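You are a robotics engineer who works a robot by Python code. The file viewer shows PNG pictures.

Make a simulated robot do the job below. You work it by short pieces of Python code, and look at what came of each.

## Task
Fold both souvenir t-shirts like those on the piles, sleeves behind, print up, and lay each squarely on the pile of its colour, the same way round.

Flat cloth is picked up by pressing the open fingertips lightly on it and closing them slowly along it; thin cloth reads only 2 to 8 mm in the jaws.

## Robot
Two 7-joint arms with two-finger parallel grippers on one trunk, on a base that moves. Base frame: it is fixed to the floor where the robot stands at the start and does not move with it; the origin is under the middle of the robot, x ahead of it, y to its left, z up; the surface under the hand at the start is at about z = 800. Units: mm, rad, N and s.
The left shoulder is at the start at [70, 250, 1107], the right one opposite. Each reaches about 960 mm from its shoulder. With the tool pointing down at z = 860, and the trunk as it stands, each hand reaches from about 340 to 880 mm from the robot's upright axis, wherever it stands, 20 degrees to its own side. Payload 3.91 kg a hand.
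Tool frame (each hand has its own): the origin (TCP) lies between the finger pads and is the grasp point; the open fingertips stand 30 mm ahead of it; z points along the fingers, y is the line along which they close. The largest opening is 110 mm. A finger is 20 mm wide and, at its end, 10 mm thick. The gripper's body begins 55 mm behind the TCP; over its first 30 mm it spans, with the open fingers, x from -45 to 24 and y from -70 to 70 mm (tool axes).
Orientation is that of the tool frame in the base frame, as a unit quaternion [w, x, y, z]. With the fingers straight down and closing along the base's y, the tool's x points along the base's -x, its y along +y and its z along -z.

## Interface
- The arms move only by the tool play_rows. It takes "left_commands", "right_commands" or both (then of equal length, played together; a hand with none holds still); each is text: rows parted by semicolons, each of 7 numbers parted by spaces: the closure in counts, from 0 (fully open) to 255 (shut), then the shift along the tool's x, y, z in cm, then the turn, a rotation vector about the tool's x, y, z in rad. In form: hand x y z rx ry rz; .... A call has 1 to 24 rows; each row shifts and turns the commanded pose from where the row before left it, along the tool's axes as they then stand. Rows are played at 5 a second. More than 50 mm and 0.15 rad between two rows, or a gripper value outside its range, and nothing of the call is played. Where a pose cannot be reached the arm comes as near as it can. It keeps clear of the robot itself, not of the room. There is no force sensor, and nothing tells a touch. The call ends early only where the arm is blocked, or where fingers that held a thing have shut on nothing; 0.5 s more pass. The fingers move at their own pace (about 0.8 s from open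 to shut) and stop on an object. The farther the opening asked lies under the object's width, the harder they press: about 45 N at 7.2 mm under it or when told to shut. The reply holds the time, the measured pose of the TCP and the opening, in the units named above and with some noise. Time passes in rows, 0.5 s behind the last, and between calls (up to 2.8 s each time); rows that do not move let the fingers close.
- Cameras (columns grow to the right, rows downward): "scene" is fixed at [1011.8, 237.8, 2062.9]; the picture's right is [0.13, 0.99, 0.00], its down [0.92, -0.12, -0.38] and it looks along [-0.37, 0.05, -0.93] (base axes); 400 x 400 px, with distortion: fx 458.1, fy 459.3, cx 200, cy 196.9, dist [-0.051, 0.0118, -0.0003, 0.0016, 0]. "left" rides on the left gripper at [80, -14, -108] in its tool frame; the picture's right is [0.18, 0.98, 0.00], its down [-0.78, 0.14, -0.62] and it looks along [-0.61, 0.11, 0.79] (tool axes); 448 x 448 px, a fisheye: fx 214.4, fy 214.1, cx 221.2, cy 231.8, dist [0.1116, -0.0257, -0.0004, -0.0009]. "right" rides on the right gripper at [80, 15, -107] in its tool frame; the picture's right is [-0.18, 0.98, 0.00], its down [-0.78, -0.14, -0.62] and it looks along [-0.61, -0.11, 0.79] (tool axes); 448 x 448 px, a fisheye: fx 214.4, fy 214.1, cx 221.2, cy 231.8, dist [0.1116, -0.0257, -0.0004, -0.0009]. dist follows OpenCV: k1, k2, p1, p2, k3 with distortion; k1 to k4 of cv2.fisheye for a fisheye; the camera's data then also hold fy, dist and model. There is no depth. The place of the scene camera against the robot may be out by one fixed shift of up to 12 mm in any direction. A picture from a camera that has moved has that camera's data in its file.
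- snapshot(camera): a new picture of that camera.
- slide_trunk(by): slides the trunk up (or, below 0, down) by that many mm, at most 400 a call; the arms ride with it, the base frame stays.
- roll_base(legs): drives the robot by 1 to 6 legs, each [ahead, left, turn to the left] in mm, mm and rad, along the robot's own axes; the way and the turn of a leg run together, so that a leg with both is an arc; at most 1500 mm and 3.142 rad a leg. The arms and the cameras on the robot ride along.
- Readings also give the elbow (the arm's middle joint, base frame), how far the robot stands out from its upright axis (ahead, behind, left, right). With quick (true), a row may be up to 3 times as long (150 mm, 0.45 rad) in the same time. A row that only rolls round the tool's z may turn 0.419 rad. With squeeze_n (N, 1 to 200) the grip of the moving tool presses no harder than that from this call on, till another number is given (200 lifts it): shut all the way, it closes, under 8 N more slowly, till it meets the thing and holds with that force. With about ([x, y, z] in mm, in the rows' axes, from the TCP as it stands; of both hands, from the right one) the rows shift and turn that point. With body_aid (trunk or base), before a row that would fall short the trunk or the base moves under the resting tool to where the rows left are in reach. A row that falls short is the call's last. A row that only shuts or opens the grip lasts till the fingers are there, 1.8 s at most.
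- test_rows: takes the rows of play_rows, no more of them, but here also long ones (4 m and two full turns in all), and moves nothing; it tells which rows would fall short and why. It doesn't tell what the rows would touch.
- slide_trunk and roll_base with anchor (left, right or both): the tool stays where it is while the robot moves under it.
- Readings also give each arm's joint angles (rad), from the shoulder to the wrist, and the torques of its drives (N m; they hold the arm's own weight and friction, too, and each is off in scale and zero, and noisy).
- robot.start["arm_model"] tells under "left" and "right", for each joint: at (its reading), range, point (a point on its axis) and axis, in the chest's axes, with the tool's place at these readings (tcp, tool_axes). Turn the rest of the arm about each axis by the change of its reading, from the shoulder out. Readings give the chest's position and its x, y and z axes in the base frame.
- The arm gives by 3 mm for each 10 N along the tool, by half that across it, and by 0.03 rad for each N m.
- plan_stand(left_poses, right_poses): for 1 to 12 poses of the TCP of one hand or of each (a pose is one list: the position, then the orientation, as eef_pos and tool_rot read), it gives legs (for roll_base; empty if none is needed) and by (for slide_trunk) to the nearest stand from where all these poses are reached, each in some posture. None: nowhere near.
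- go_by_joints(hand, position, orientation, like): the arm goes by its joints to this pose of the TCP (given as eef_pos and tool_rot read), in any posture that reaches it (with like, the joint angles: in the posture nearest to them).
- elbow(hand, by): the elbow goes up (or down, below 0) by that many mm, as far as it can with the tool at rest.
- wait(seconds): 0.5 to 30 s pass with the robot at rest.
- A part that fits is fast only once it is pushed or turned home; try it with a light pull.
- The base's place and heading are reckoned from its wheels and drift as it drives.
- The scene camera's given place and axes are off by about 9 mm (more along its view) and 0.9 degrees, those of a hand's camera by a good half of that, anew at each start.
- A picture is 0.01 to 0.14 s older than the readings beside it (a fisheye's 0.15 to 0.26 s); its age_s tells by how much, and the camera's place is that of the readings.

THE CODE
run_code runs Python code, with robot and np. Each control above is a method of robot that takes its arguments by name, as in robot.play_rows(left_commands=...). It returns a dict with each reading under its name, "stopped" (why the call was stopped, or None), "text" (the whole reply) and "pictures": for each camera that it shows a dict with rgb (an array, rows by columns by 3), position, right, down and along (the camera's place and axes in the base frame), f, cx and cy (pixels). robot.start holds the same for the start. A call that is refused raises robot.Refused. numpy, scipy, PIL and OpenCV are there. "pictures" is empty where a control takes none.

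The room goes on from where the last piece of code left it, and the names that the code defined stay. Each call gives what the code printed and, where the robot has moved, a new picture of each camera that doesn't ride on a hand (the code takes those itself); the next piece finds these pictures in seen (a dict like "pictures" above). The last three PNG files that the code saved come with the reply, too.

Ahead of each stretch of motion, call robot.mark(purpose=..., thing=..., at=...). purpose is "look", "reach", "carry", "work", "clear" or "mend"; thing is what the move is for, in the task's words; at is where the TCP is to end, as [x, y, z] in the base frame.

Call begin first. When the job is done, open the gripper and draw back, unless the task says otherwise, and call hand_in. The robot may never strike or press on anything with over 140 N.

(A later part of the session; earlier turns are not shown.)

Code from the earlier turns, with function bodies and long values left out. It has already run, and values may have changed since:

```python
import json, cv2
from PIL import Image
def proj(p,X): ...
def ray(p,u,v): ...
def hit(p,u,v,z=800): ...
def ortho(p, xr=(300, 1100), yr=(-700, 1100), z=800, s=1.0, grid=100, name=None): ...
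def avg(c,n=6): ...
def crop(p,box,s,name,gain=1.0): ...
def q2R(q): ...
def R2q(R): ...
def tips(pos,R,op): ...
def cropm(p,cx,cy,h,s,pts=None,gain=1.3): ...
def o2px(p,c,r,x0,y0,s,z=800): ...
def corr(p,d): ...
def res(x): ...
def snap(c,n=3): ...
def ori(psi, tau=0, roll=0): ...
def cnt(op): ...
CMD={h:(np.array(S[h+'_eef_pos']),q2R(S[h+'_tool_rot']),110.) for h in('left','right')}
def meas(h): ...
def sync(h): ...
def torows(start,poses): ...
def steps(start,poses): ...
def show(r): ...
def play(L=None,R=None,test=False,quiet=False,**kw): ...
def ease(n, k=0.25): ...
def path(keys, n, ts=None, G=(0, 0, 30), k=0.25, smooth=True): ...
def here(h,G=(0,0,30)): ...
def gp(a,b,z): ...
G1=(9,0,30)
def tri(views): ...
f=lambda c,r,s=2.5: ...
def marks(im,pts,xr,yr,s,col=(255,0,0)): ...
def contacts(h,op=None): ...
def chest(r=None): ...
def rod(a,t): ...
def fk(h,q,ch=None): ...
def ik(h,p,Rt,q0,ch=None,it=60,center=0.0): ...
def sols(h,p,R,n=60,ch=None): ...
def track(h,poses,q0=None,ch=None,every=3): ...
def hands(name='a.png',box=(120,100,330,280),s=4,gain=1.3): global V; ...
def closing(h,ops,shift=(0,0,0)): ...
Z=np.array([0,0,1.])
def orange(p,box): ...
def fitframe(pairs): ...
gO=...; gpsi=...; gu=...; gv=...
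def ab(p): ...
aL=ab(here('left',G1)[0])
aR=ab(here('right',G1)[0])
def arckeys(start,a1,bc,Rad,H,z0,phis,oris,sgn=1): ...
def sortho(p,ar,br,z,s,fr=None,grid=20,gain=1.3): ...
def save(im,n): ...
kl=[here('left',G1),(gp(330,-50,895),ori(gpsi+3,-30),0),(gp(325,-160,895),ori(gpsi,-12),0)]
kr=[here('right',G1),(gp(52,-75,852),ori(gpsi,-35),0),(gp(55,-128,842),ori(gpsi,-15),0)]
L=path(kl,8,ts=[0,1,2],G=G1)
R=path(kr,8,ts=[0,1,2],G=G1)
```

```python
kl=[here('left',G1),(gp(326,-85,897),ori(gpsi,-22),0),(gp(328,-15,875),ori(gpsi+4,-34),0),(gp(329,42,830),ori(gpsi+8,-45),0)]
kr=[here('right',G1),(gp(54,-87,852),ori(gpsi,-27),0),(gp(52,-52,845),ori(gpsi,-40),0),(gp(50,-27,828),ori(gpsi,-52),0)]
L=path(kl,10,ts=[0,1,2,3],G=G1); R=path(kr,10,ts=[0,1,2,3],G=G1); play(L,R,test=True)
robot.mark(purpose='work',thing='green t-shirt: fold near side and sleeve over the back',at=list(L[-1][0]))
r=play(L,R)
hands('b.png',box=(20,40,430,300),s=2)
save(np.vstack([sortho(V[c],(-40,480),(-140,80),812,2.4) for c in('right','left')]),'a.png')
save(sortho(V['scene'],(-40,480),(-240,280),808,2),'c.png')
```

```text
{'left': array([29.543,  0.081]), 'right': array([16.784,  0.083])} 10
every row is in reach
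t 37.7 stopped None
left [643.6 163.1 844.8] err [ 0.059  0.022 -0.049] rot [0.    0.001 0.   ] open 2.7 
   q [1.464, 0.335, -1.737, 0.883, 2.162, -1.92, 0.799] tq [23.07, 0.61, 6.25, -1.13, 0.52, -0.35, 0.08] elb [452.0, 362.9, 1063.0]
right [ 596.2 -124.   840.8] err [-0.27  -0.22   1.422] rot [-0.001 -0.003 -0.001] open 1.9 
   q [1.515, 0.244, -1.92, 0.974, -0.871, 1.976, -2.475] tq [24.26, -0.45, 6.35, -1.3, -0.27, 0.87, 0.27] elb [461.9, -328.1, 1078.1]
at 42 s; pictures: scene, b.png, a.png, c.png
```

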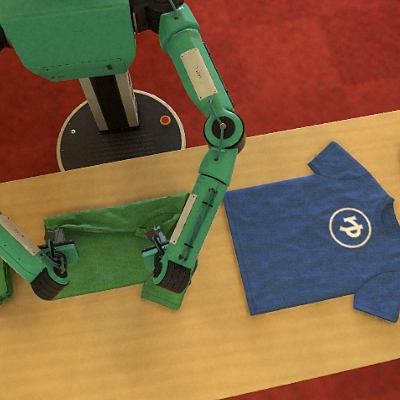

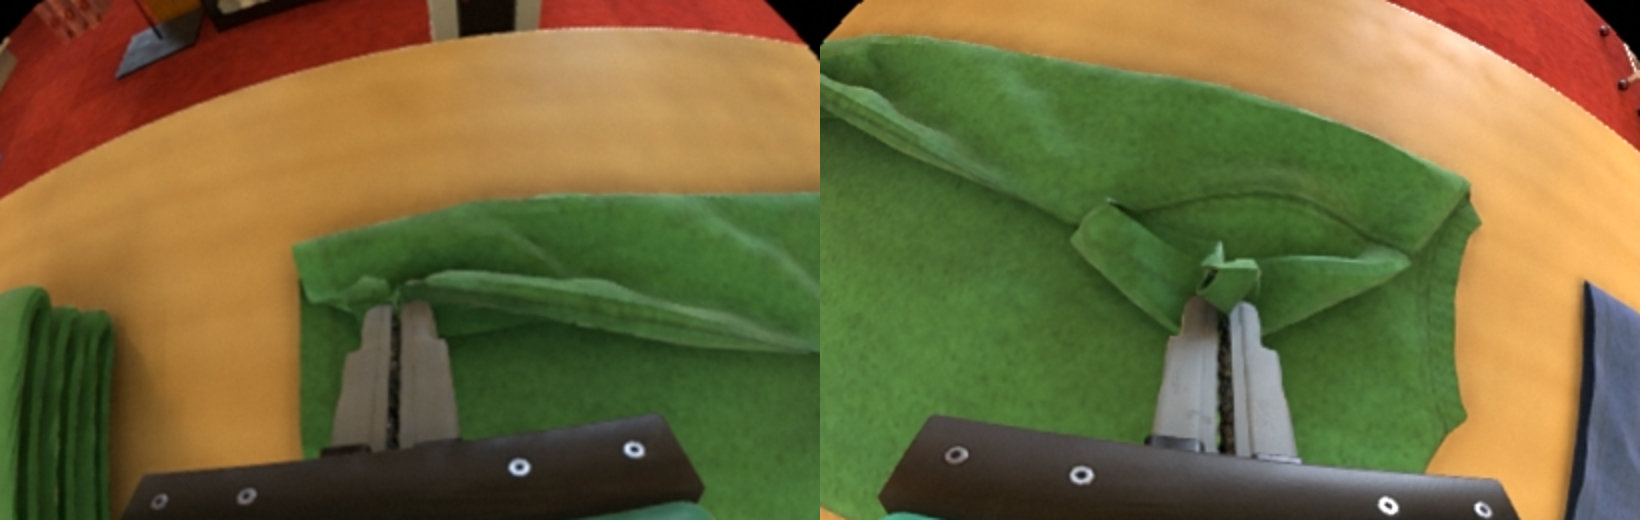

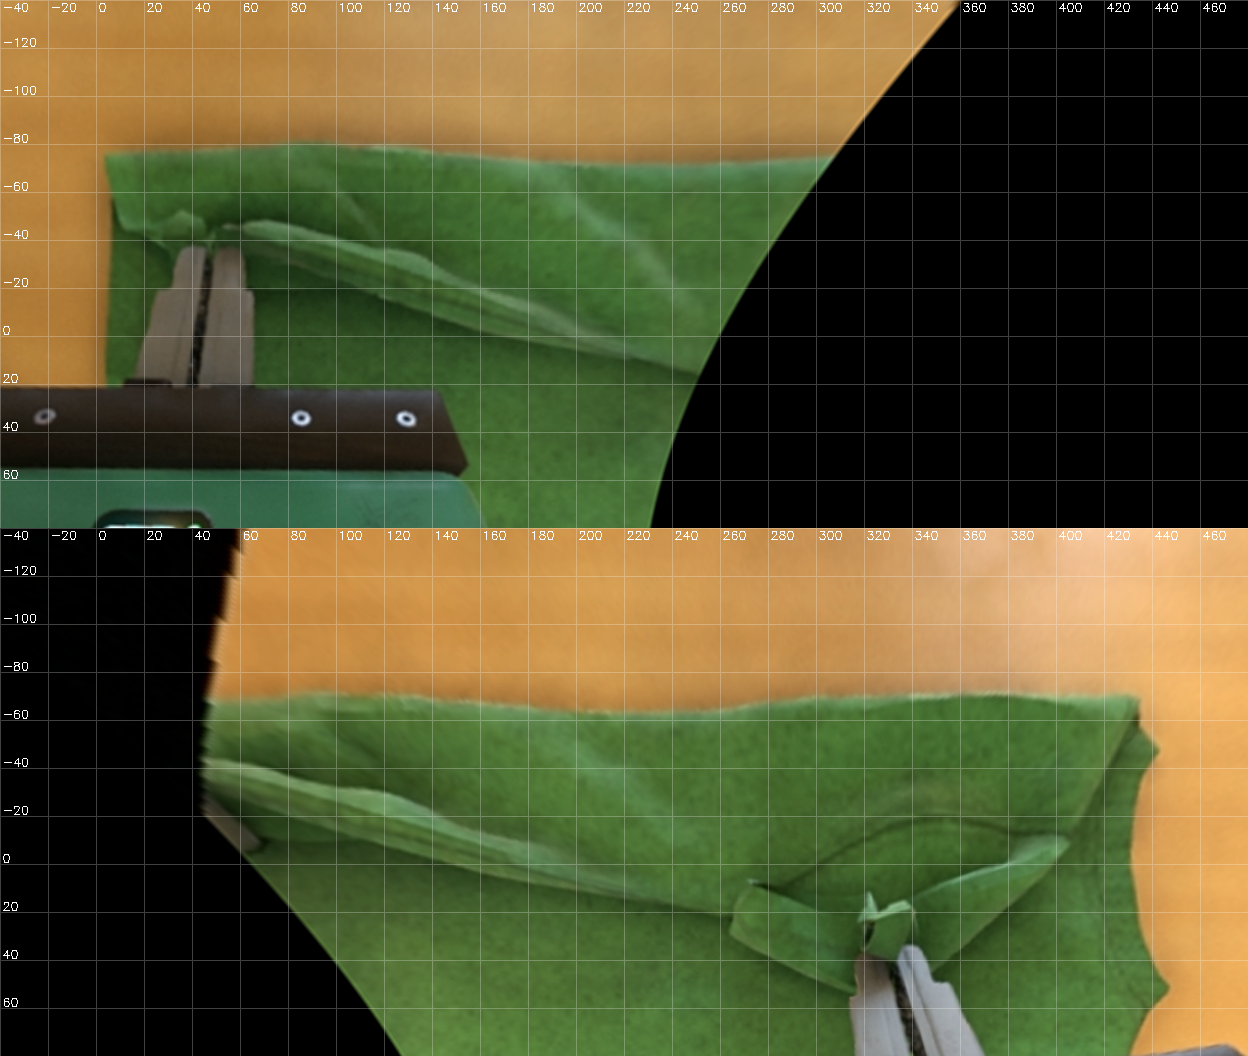

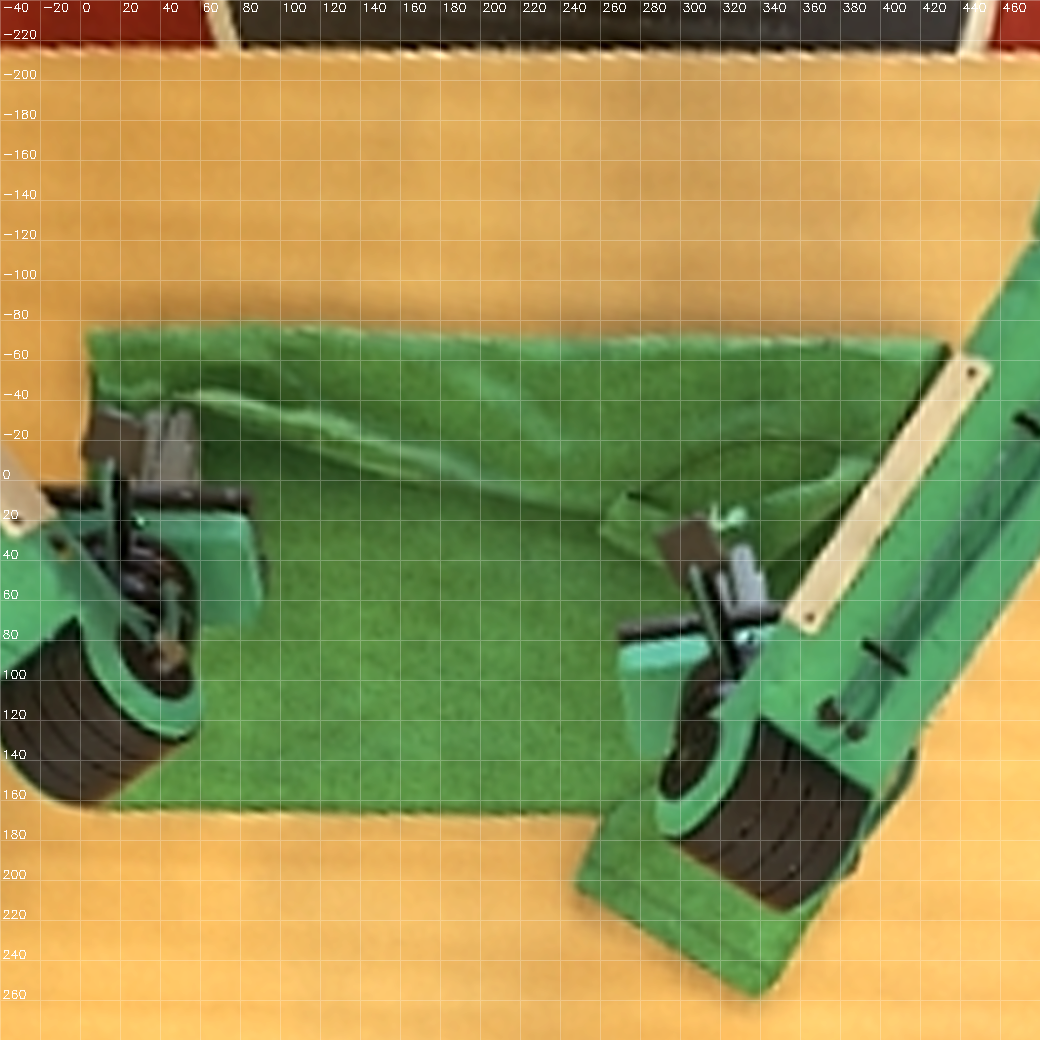

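```python
a=here('left',G1); b=here('right',G1)
RL2=ori(gpsi,8); RR2=ori(gpsi,8)
pl=gp(345,190,835); pr=gp(31,152,835)
L=[(CMD['left'][0],CMD['left'][1],o) for o in(16,30)]+path([(a[0],a[1],30),(gp(330,75,868),ori(gpsi+6,-32),38),(gp(340,150,870),ori(gpsi+2,-5),38),(pl,RL2,38)],11,ts=[0,1,2,2.7],G=G1)
R=[(CMD['right'][0],CMD['right'][1],o) for o in(16,30)]+path([(b[0],b[1],30),(gp(48,12,865),ori(gpsi,-38),38),(gp(36,105,868),ori(gpsi,-7),38),(pr,RR2,38)],11,ts=[0,1,2,2.7],G=G1)
play(L,R,test=True)
robot.mark(purpose='reach',thing='green t-shirt: let go, then far sleeve and hem corner',at=list(L[-1][0]))
r=play(L,R)
hands('b.png',box=(20,40,430,300),s=2)
def smarks(im,pts,ar,br,s,col=(255,0,0)):
    for q in pts:
        c=ab(np.r_[q[:2],0]); cv2.circle(im,(int((c[0]-ar[0])*s),int((c[1]-br[0])*s)),3,col,-1)
    return im
save(np.hstack([smarks(sortho(V[c],ar,(-100,280),805,2.4),contacts(c),ar,(-100,280),2.4) for c,ar in(('right',(-40,240)),('left',(200,480)))]),'a.png')
save(sortho(V['scene'],(-40,480),(-240,280),808,2),'c.png')
```

```text
{'left': array([21.773,  0.142]), 'right': array([27.73 ,  0.161])} 13
every row is in reach
Traceback (most recent call last):
  File "code24", line 9, in <module>
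    r=play(L,R)
  File "code7", line 37, in play
    s=steps(CMD[h],T[h]); assert s[0]<=50 and s[1]<=0.15,(h,s)
                                 ^^^^^^^^^^^^^^^^^^^^^^^
AssertionError: ('right', array([27.73 ,  0.161]))
at 45 s; pictures: scene
```

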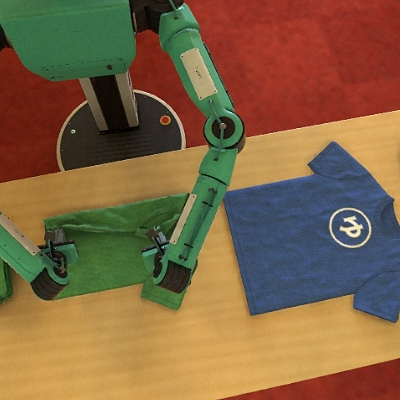

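```python
a=here('left',G1); b=here('right',G1)
L=[(CMD['left'][0],CMD['left'][1],o) for o in(16,30)]+path([(a[0],a[1],30),(gp(330,75,868),ori(gpsi+6,-32),38),(gp(340,150,870),ori(gpsi+2,-5),38),(pl,RL2,38)],12,ts=[0,1,2.2,3],G=G1)
R=[(CMD['right'][0],CMD['right'][1],o) for o in(16,30)]+path([(b[0],b[1],30),(gp(48,12,865),ori(gpsi,-38),38),(gp(36,105,868),ori(gpsi,-7),38),(pr,RR2,38)],12,ts=[0,1,2.2,3],G=G1)
robot.mark(purpose='reach',thing='green t-shirt: let go, then far sleeve and hem corner',at=list(L[-1][0]))
r=play(L,R)
hands('b.png',box=(20,40,430,300),s=2)
def smarks(im,pts,ar,br,s,col=(255,0,0)):
    for q in pts:
        c=ab(np.r_[q[:2],0]); cv2.circle(im,(int((c[0]-ar[0])*s),int((c[1]-br[0])*s)),3,col,-1)
    return im
save(np.hstack([smarks(sortho(V[c],ar,(-100,280),805,2.4),contacts(c),ar,(-100,280),2.4) for c,ar in(('right',(-40,240)),('left',(200,480)))]),'a.png')
save(sortho(V['scene'],(-40,480),(-240,280),808,2),'c.png')
```

```text
t 49.0 stopped None
left [768.7 184.2 865.5] err [ 0.896  0.169 -0.461] rot [-0.001  0.001 -0.004] open 37.6 
   q [1.614, 0.426, -1.803, 1.127, 1.599, -1.292, 0.775] tq [22.82, 0.52, 7.73, -1.44, -0.11, 0.06, 0.05] elb [442.0, 397.9, 1119.9]
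right [ 751.5 -132.2  866.9] err [-0.48  -0.336  0.939] rot [-0.001 -0.001 -0.002] open 38.0 
   q [1.702, 0.353, -1.958, 1.182, -1.419, 1.197, -2.407] tq [24.43, -0.21, 7.92, -1.62, -0.51, 0.21, 0.18] elb [450.1, -371.0, 1150.9]
at 49 s; pictures: scene, b.png, a.png, c.png
```

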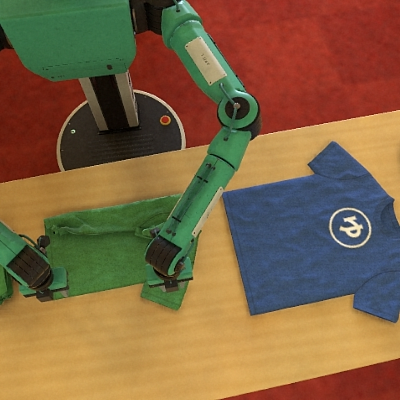

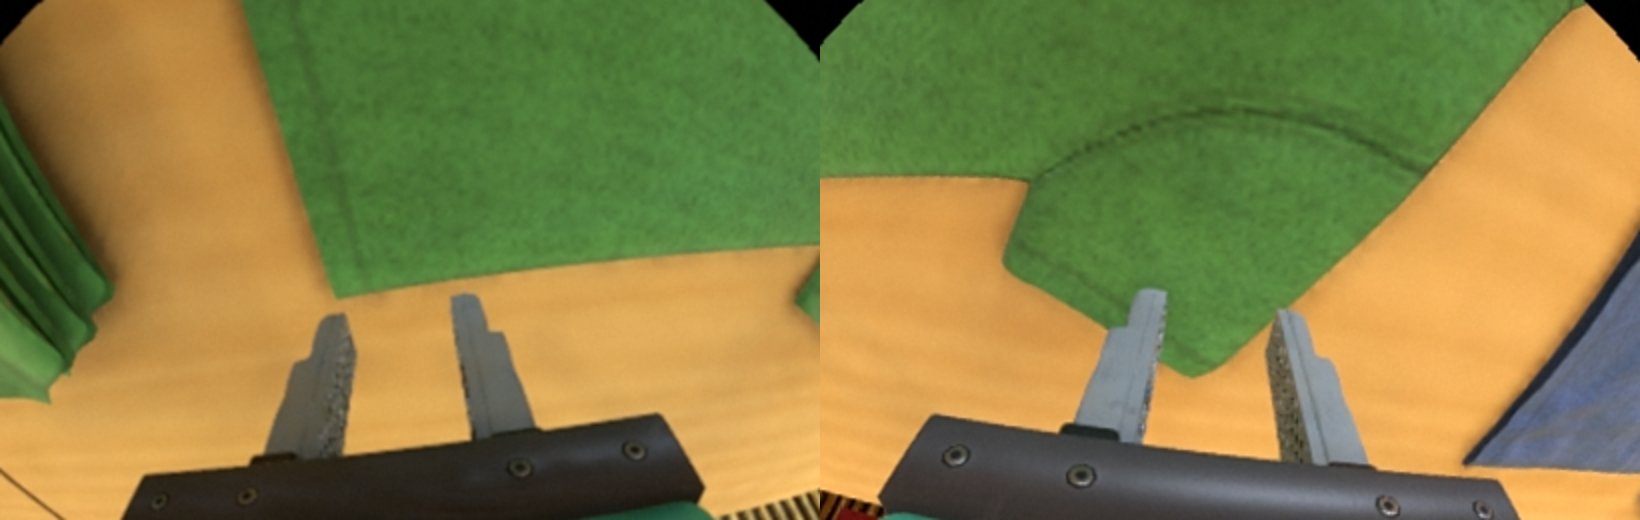

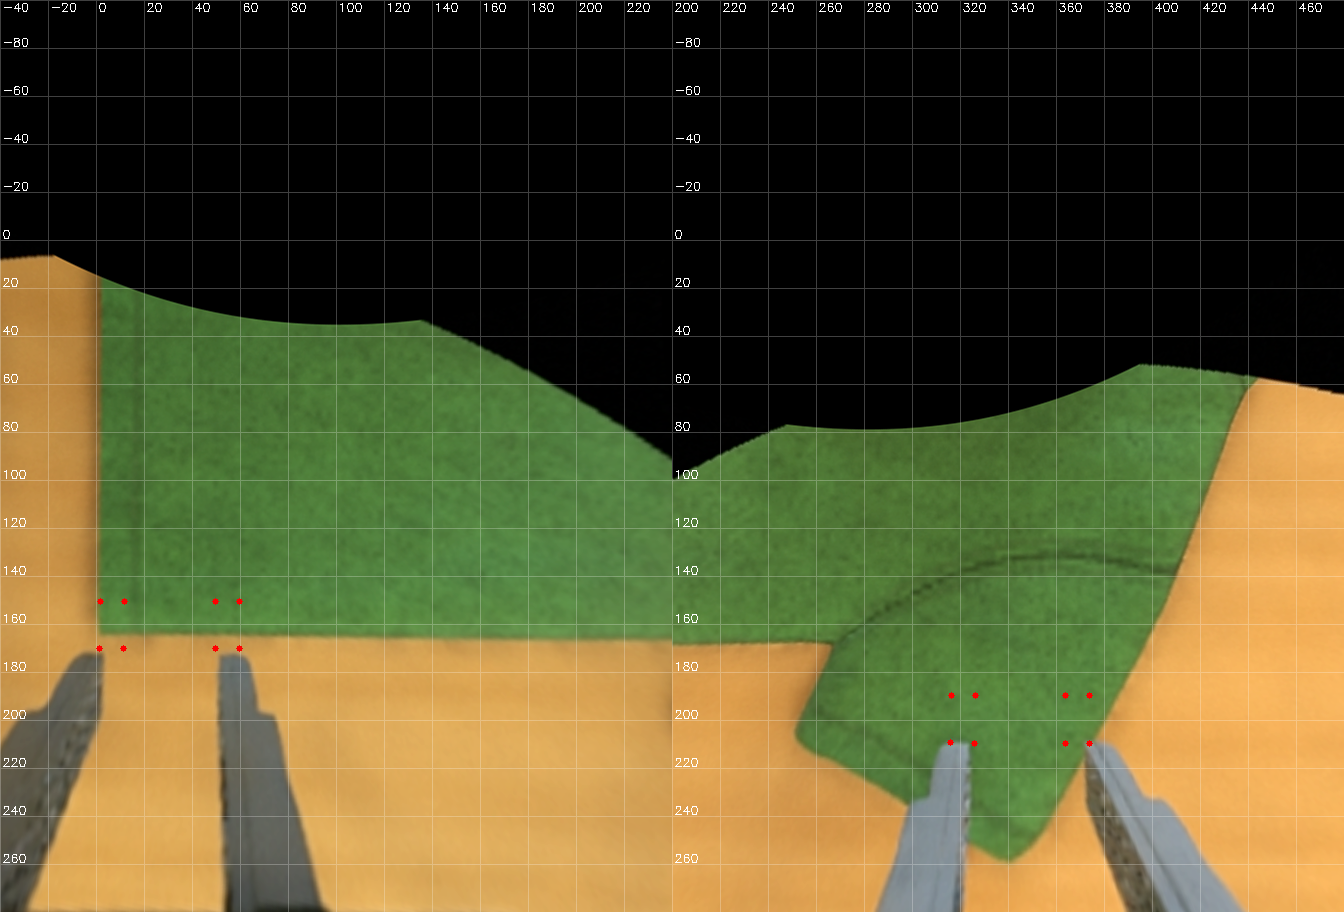

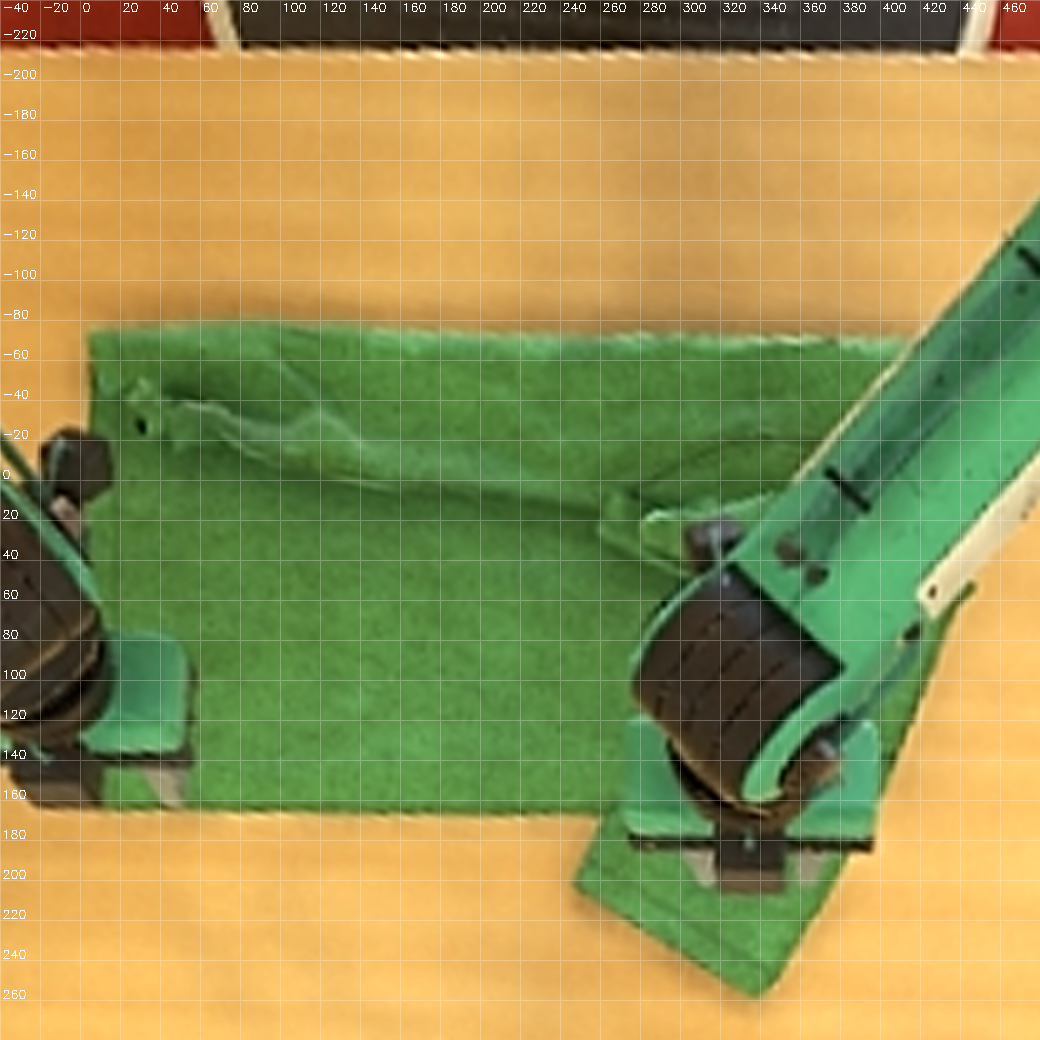

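```python
pl=gp(346,188,801); pr=gp(30,151,803)
L=path([here('left',G1),(pl+[0,0,10],RL2,33),(pl,RL2,33)],5,ts=[0,1,2],G=G1,k=0)
R=path([here('right',G1),(pr+[0,0,10],RR2,33),(pr,RR2,33)],5,ts=[0,1,2],G=G1,k=0)
robot.mark(purpose='reach',thing='green t-shirt, far sleeve and hem corner',at=list(L[-1][0]))
r=play(L,R)
def press_fix(h,want=2.8):
    e=meas(h)[0][2]-CMD[h][0][2]; return e-want
print([press_fix(h) for h in('left','right')])
hands()
```

```text
t 50.7 stopped None
left [766.1 185.  833.5] err [0.362 0.112 1.539] rot [-0.003  0.001 -0.002] open 31.5 
   q [1.581, 0.421, -1.831, 1.119, 1.593, -1.241, 0.778] tq [20.74, 0.38, 6.14, -0.84, 0.0, -0.09, 0.12] elb [443.2, 395.9, 1106.0]
right [ 751.1 -133.4  836.3] err [ 0.048 -0.468  2.339] rot [-0.001  0.001 -0.   ] open 31.9 
   q [1.66, 0.344, -1.969, 1.164, -1.44, 1.162, -2.407] tq [22.06, -0.98, 6.83, -1.53, -0.42, 0.23, 0.12] elb [452.1, -367.1, 1133.1]
[np.float64(-1.2605999708876423), np.float64(-0.4605999708876878)]
at 51 s; pictures: scene, a.png
```

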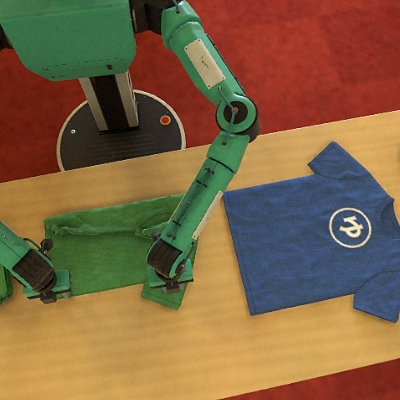

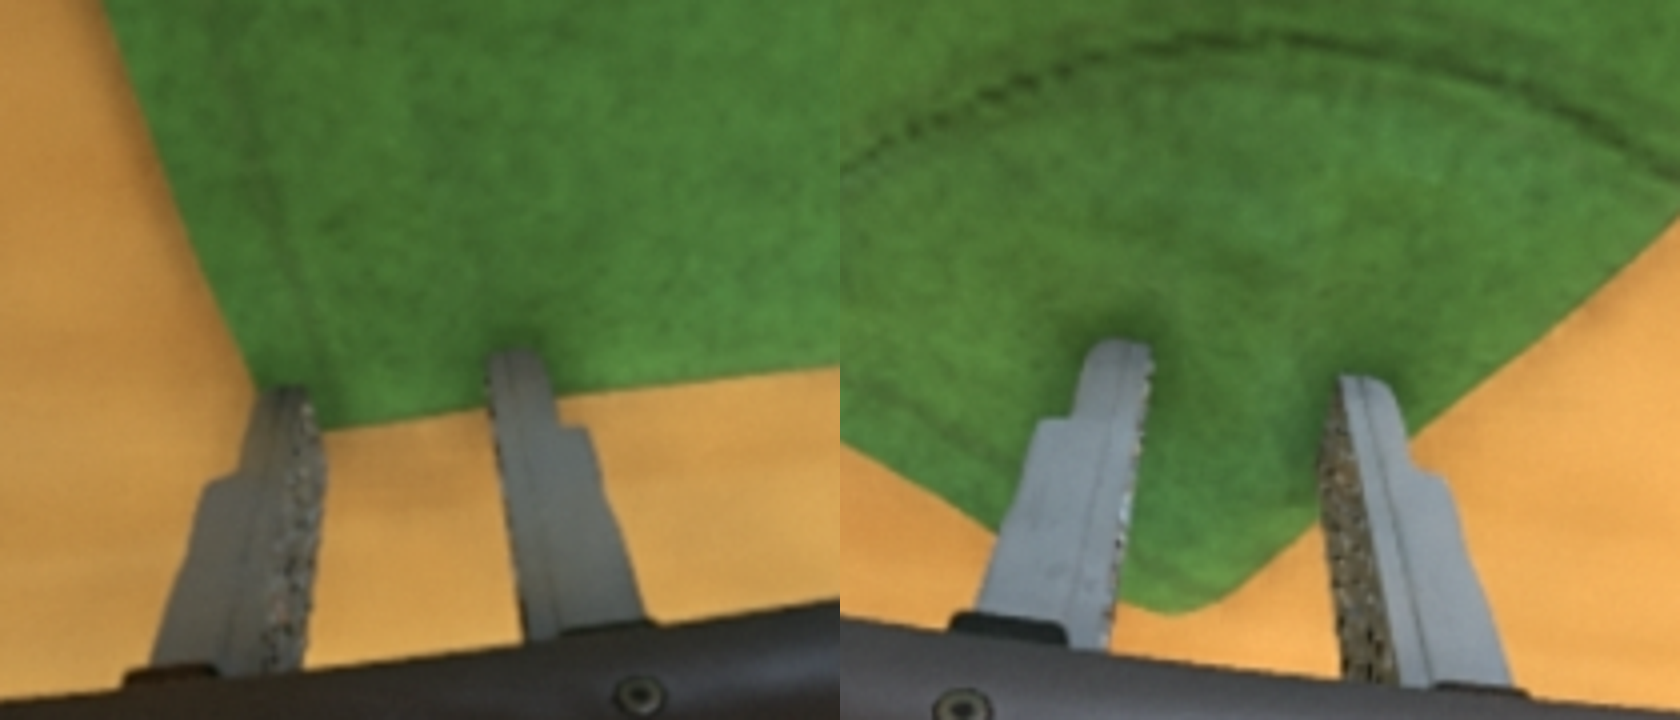

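```python
ops=[27,21,14,7,0,0]
du=np.r_[gu,0]; dv=np.r_[gv,0]
def closing2(h,ops,shift,dz):
    return [(p+Z*dz,R,o) for p,R,o in closing(h,ops,shift)]
robot.mark(purpose='work',thing='green t-shirt: fold far side and sleeve over the back',at=list(gp(333,10,850)))
r=play(closing2('left',ops,-du*12,-1.3),closing2('right',ops,du*14,-0.5))
if min(r['left_opening'],r['right_opening'])>1.2:
    a=here('left',G1); b=here('right',G1); aL=ab(a[0]); aR=ab(b[0]); print(aL,aR)
    L=path([a,(gp(aL[0]-1,172,838),ori(gpsi,12),0),(gp(aL[0]-2,135,868),ori(gpsi,18),0),(gp(aL[0]-2,95,876),ori(gpsi,24),0)],7,ts=[0,1,2,3],G=G1)
    R=path([b,(gp(aR[0],143,826),ori(gpsi,12),0),(gp(aR[0],120,846),ori(gpsi,18),0),(gp(aR[0],95,851),ori(gpsi,24),0)],7,ts=[0,1,2,3],G=G1)
    r=play(L,R)
hands('b.png',box=(20,40,430,300),s=2)
save(sortho(V['scene'],(-40,480),(-240,280),808,2),'c.png')
```

```text
t 52.2 stopped None
left [767.1 173.3 833.7] err [0.518 0.383 3.039] rot [-0.003 -0.001 -0.004] open 3.0 
   q [1.578, 0.4, -1.826, 1.108, 1.588, -1.243, 0.789] tq [19.34, -2.15, 6.23, -1.0, 0.25, 0.18, 0.09] elb [446.0, 388.0, 1105.1]
right [ 749.8 -120.2  836.6] err [-0.268 -1.233  3.139] rot [-0.001 -0.001 -0.   ] open 2.7 
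   q [1.656, 0.323, -1.965, 1.159, -1.443, 1.164, -2.389] tq [21.75, -0.83, 6.59, -0.91, -0.32, 0.07, 0.3] elb [454.0, -359.0, 1133.0]
[334.  188.  799.7] [ 44.  151.  802.5]
t 54.1 stopped None
left [665.7 164.4 907. ] err [ 0.443  0.631 -0.067] rot [-0.006  0.005 -0.004] open 3.0 
   q [1.768, 0.63, -1.895, 1.756, 1.283, -1.189, 1.279] tq [18.46, -2.21, 9.06, -1.69, -0.34, -0.01, 0.05] elb [399.1, 470.1, 1165.9]
right [ 685.4 -124.6  882.9] err [-0.111 -1.082  0.833] rot [ 0.007 -0.002  0.001] open 2.7 
   q [1.826, 0.499, -2.053, 1.663, -1.787, 1.0, -1.946] tq [20.54, -1.84, 8.5, -1.82, -0.77, 0.29, 0.21] elb [420.1, -425.9, 1189.1]
at 54 s; pictures: scene, b.png, c.png
```

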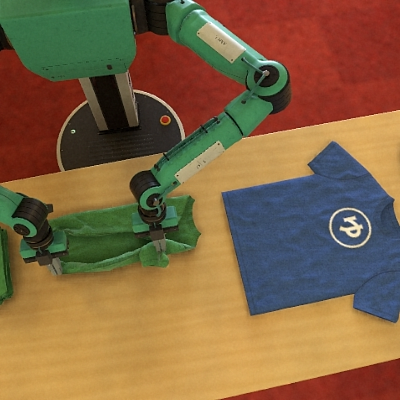

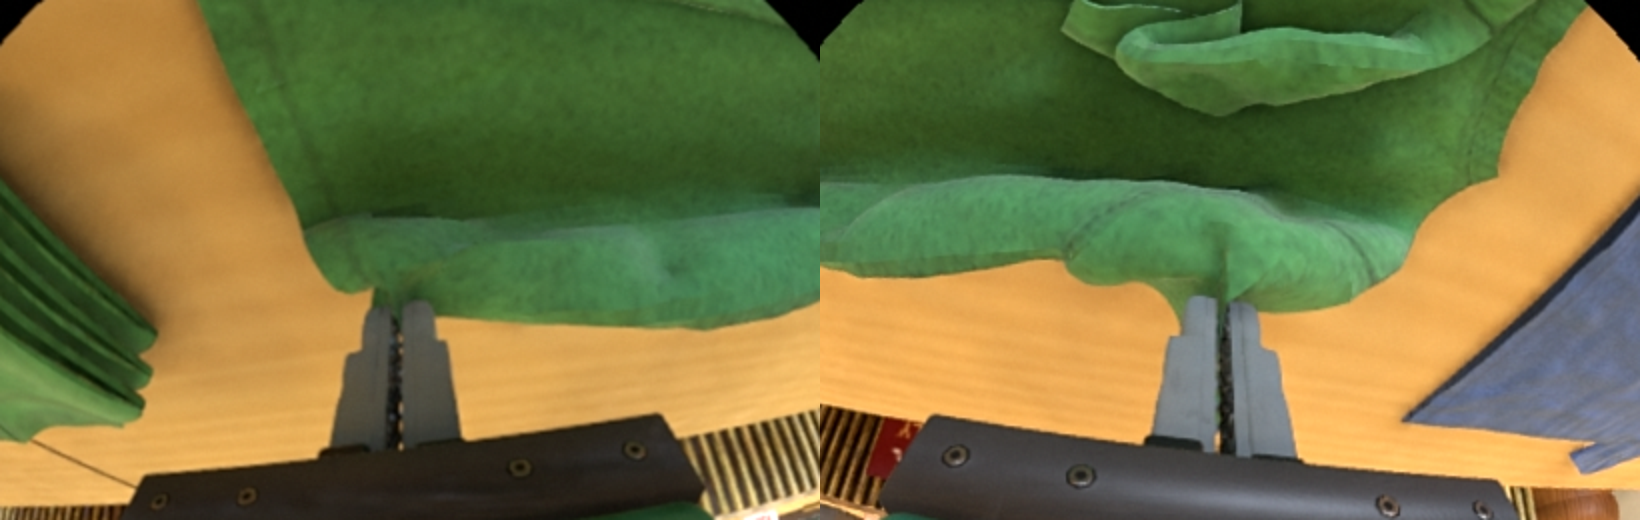

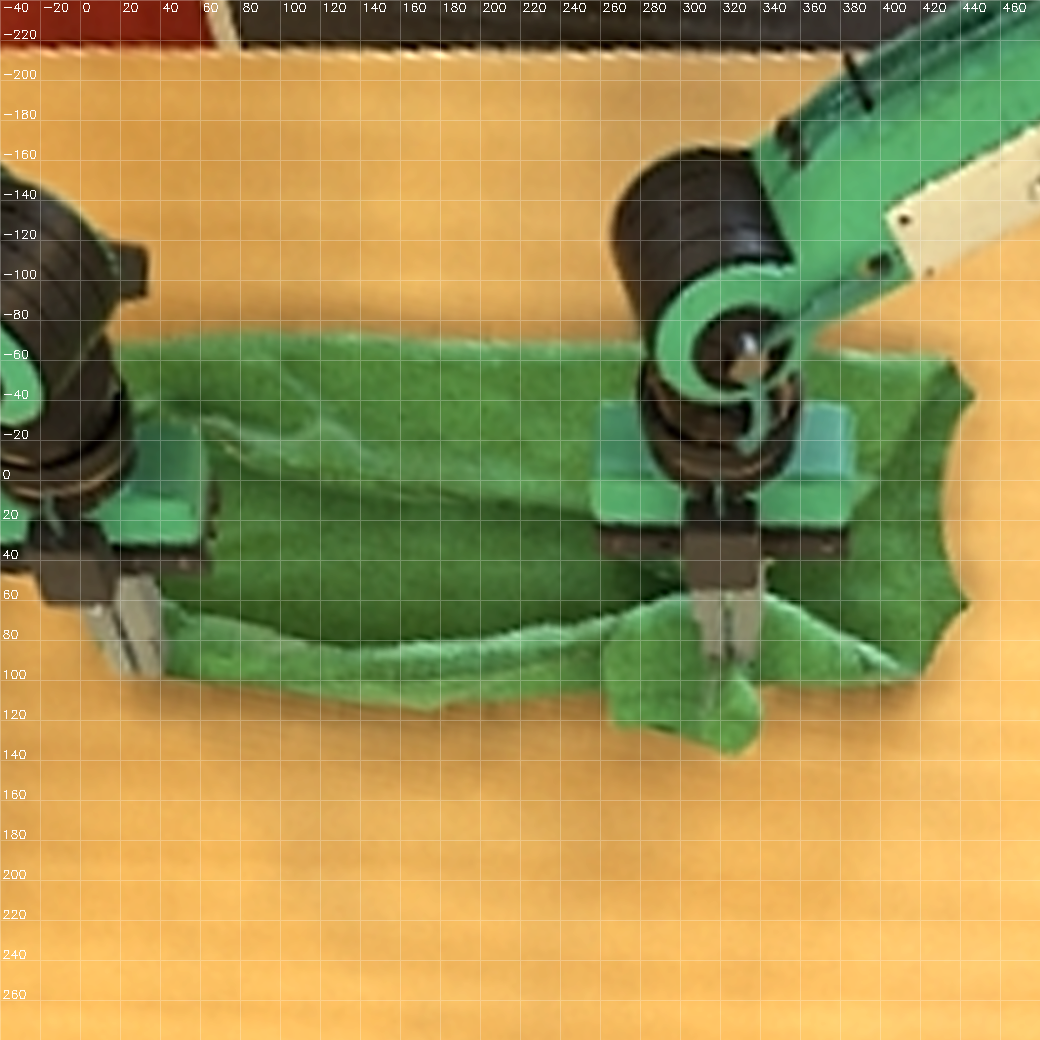

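```python
a=here('left',G1); b=here('right',G1)
L=path([a,(gp(334,58,862),ori(gpsi,33),0),(gp(335,30,830),ori(gpsi,42),0)],6,ts=[0,1,2],G=G1)
R=path([b,(gp(42,73,841),ori(gpsi,34),0),(gp(40,58,819),ori(gpsi,44),0)],6,ts=[0,1,2],G=G1)
play(L,R,test=True)
r=play(L,R)
hands('b.png',box=(20,40,430,300),s=2)
save(sortho(V['scene'],(-40,480),(-140,180),812,2.6),'c.png')
```

```text
{'left': array([19.556,  0.063]), 'right': array([13.121,  0.07 ])} 6
every row is in reach
t 56.0 stopped None
left [591.5 161.9 858.6] err [0.675 0.371 0.283] rot [ 0.002  0.002 -0.003] open 3.0 
   q [1.677, 0.695, -2.004, 2.108, 0.67, -1.255, 1.754] tq [15.73, -0.74, 7.63, 0.62, -0.77, -0.11, 0.09] elb [388.1, 492.0, 1133.1]
right [ 638.2 -132.   847.9] err [-0.324 -1.16   1.068] rot [ 0.008 -0.003  0.002] open 2.7 
   q [1.738, 0.592, -2.117, 1.963, -2.501, 1.035, -1.417] tq [18.3, -0.84, 8.3, 0.68, -1.07, 0.3, 0.35] elb [408.1, -458.9, 1155.1]
at 56 s; pictures: scene, b.png, c.png
```

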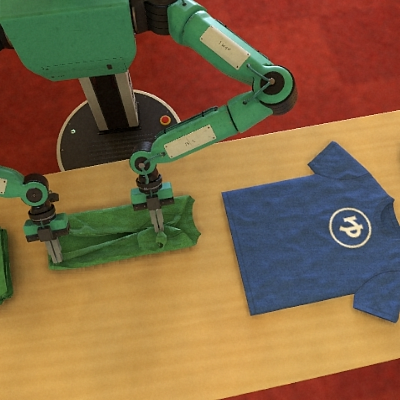

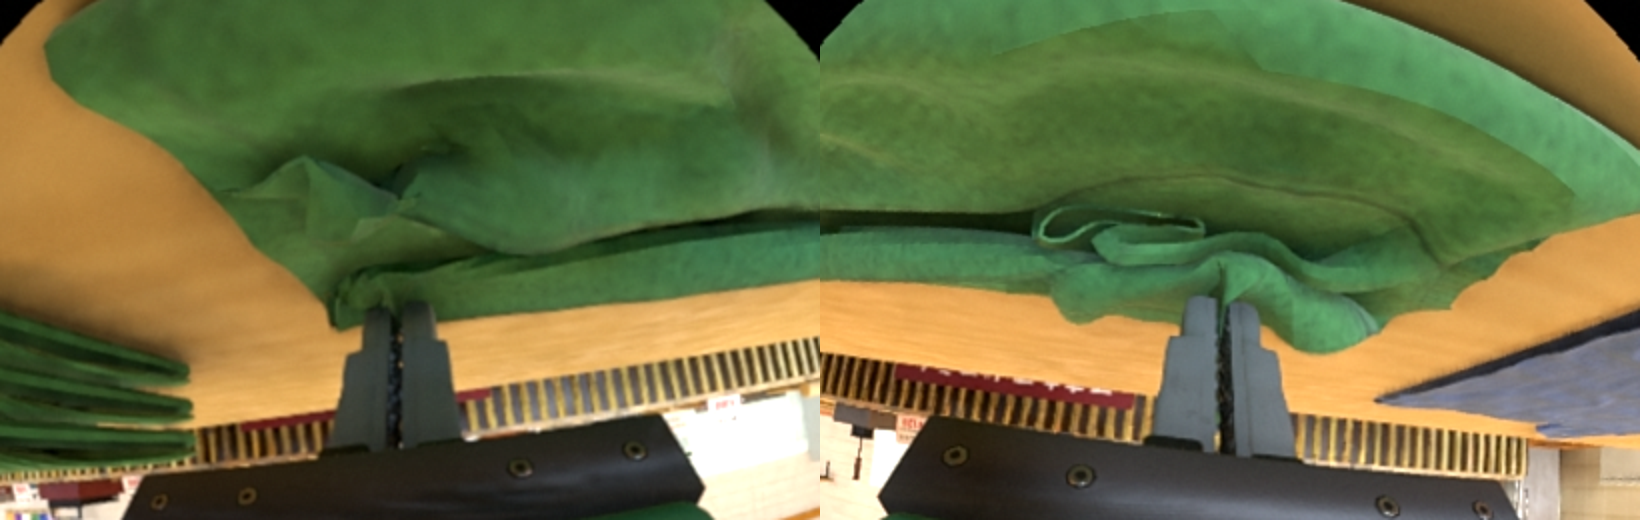

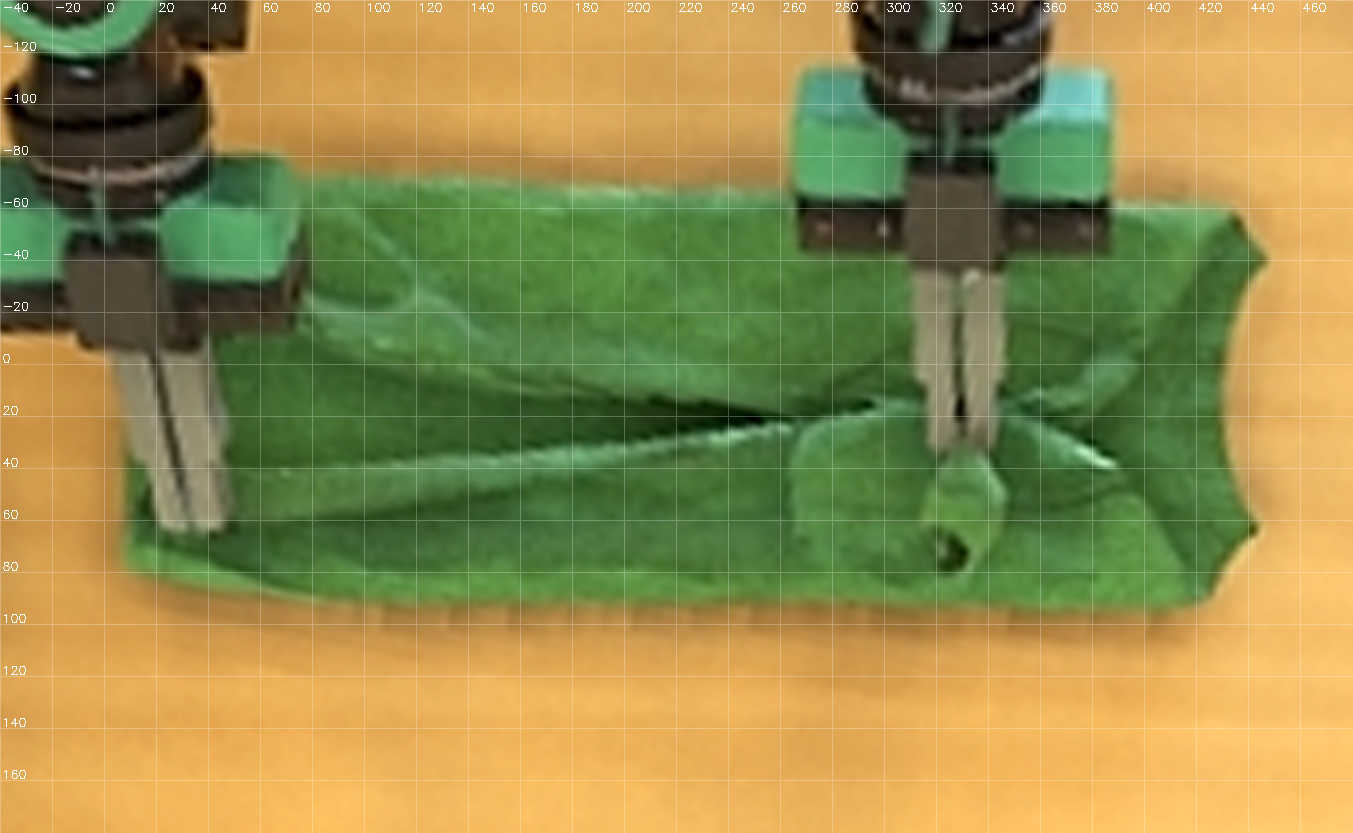

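```python
a=here('left',G1); b=here('right',G1)
L=path([a,(gp(335,58,848),ori(gpsi,38),0),(gp(335,76,840),ori(gpsi,38),0),(gp(335,62,826),ori(gpsi,42),0)],7,ts=[0,1,2,3],G=G1)
R=path([b,(gp(40,82,832),ori(gpsi,40),0),(gp(40,98,828),ori(gpsi,40),0),(gp(40,86,818),ori(gpsi,44),0)],7,ts=[0,1,2,3],G=G1)
robot.mark(purpose='work',thing='green t-shirt: set the far fold to the width of the pile',at=list(L[-1][0]))
r=play(L,R)
hands('b.png',box=(20,40,430,300),s=2)
save(sortho(V['scene'],(-40,480),(-140,180),812,2.6),'c.png')
```

```text
t 58.0 stopped None
left [622.6 164.  853.7] err [-0.146  0.22  -0.617] rot [-0.002  0.002 -0.005] open 3.0 
   q [1.66, 0.681, -1.991, 2.014, 0.684, -1.194, 1.698] tq [17.13, -0.44, 8.34, -0.09, -0.64, -0.09, 0.06] elb [392.1, 488.0, 1129.2]
right [ 666.  -129.3  846.7] err [-0.454 -0.429  0.868] rot [ 0.001 -0.003  0.003] open 2.7 
   q [1.74, 0.557, -2.122, 1.874, -2.468, 0.984, -1.454] tq [19.45, -0.35, 7.35, -0.54, -1.02, 0.25, 0.21] elb [415.0, -447.1, 1157.0]
at 58 s; pictures: scene, b.png, c.png
```

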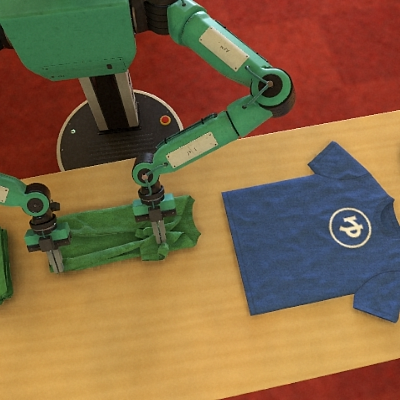

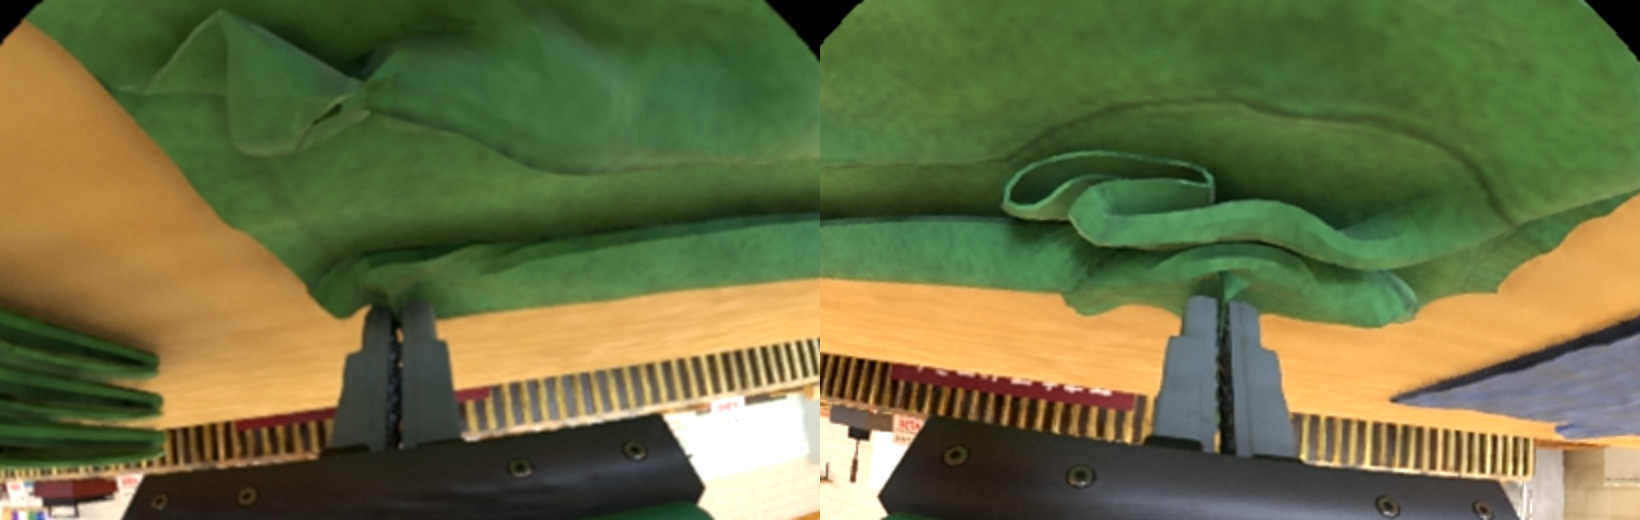

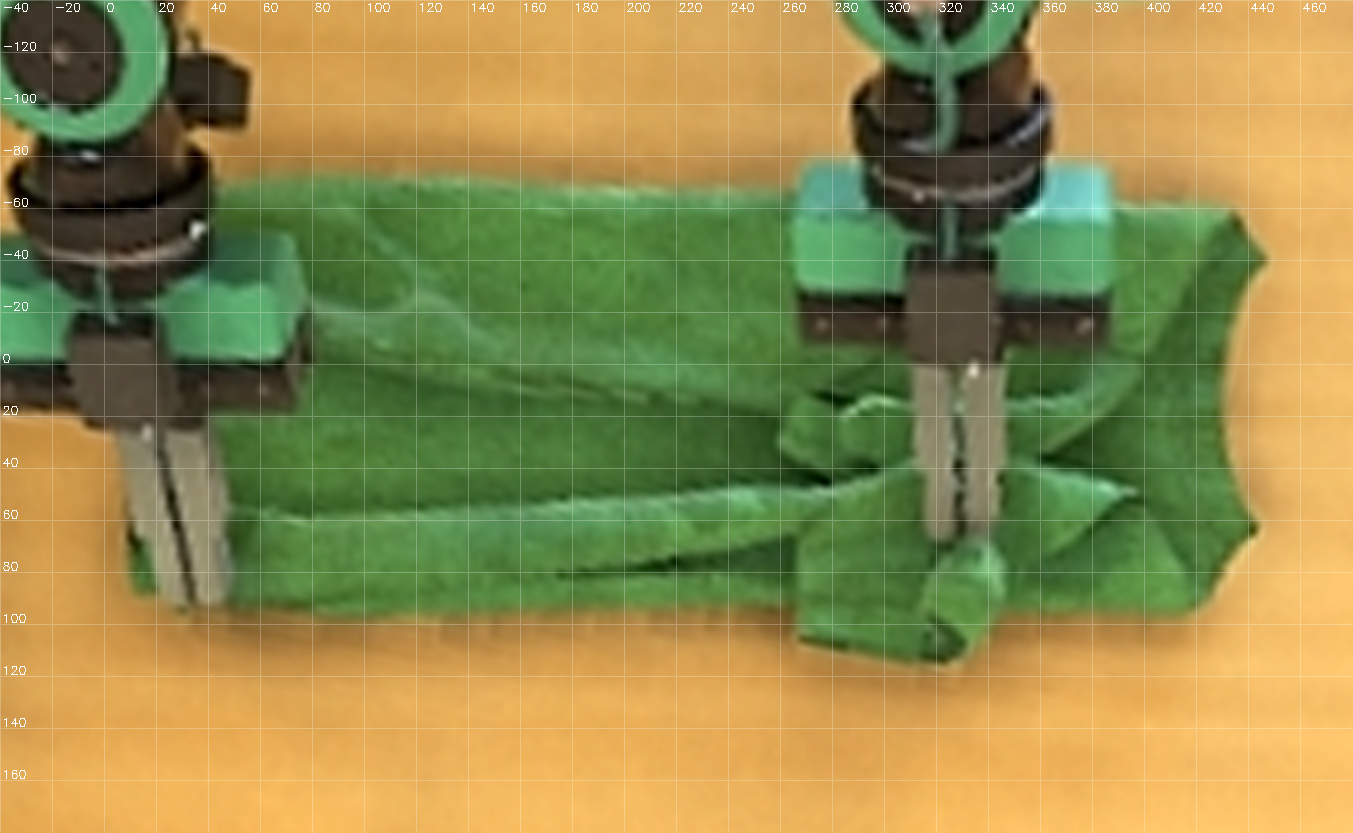

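```python
a=here('left',G1); b=here('right',G1)
L=path([a,(gp(335,45,838),ori(gpsi,42),0),(gp(335,26,830),ori(gpsi,43),0)],4,ts=[0,1,2],G=G1)
R=path([b,(gp(40,70,826),ori(gpsi,44),0),(gp(40,56,819),ori(gpsi,45),0)],4,ts=[0,1,2],G=G1)
robot.mark(purpose='work',thing='green t-shirt: lay the far flap in',at=list(L[-1][0]))
L+=[(L[-1][0],L[-1][1],o) for o in(18,34)]; R+=[(R[-1][0],R[-1][1],o) for o in(18,34)]
r=play(L,R,quiet=True)
a=here('left',G1); b=here('right',G1)
L=path([a,(gp(330,8,862),ori(gpsi,36),38),(gp(290,10,915),ori(gpsi-15,10),40)],7,ts=[0,1,3],G=G1)
R=path([b,(gp(38,35,850),ori(gpsi,37),38),(gp(25,-20,905),ori(gpsi-15,10),40)],7,ts=[0,1,3],G=G1)
robot.mark(purpose='clear',thing='green t-shirt',at=list(L[-1][0]))
r=play(L,R)
hands('b.png',box=(20,40,430,300),s=2)
save(sortho(V['scene'],(-40,480),(-140,180),812,2.6),'c.png')
save(np.vstack([sortho(V[c],(-40,480),(-100,120),812,2.6) for c in('right','left')]),'a.png')
```

```text
t 66.3 stopped None
left [590.6 115.7 946.8] err [-0.379  0.219  0.693] rot [-0.001  0.002 -0.002] open 38.4 
   q [1.833, 0.59, -1.829, 1.833, 1.599, -1.318, 1.038] tq [18.29, -2.0, 8.56, -2.38, -0.17, -0.04, 0.1] elb [403.2, 456.0, 1192.0]
right [ 579.1 -151.6  937.1] err [-0.589 -0.627  0.993] rot [ 0.003  0.001 -0.003] open 41.0 
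   q [1.955, 0.616, -2.009, 1.89, -1.511, 1.25, -1.721] tq [18.23, -2.87, 8.23, -2.04, -0.83, 0.2, 0.32] elb [385.8, -466.0, 1227.0]
at 66 s; pictures: scene, b.png, c.png, a.png
```

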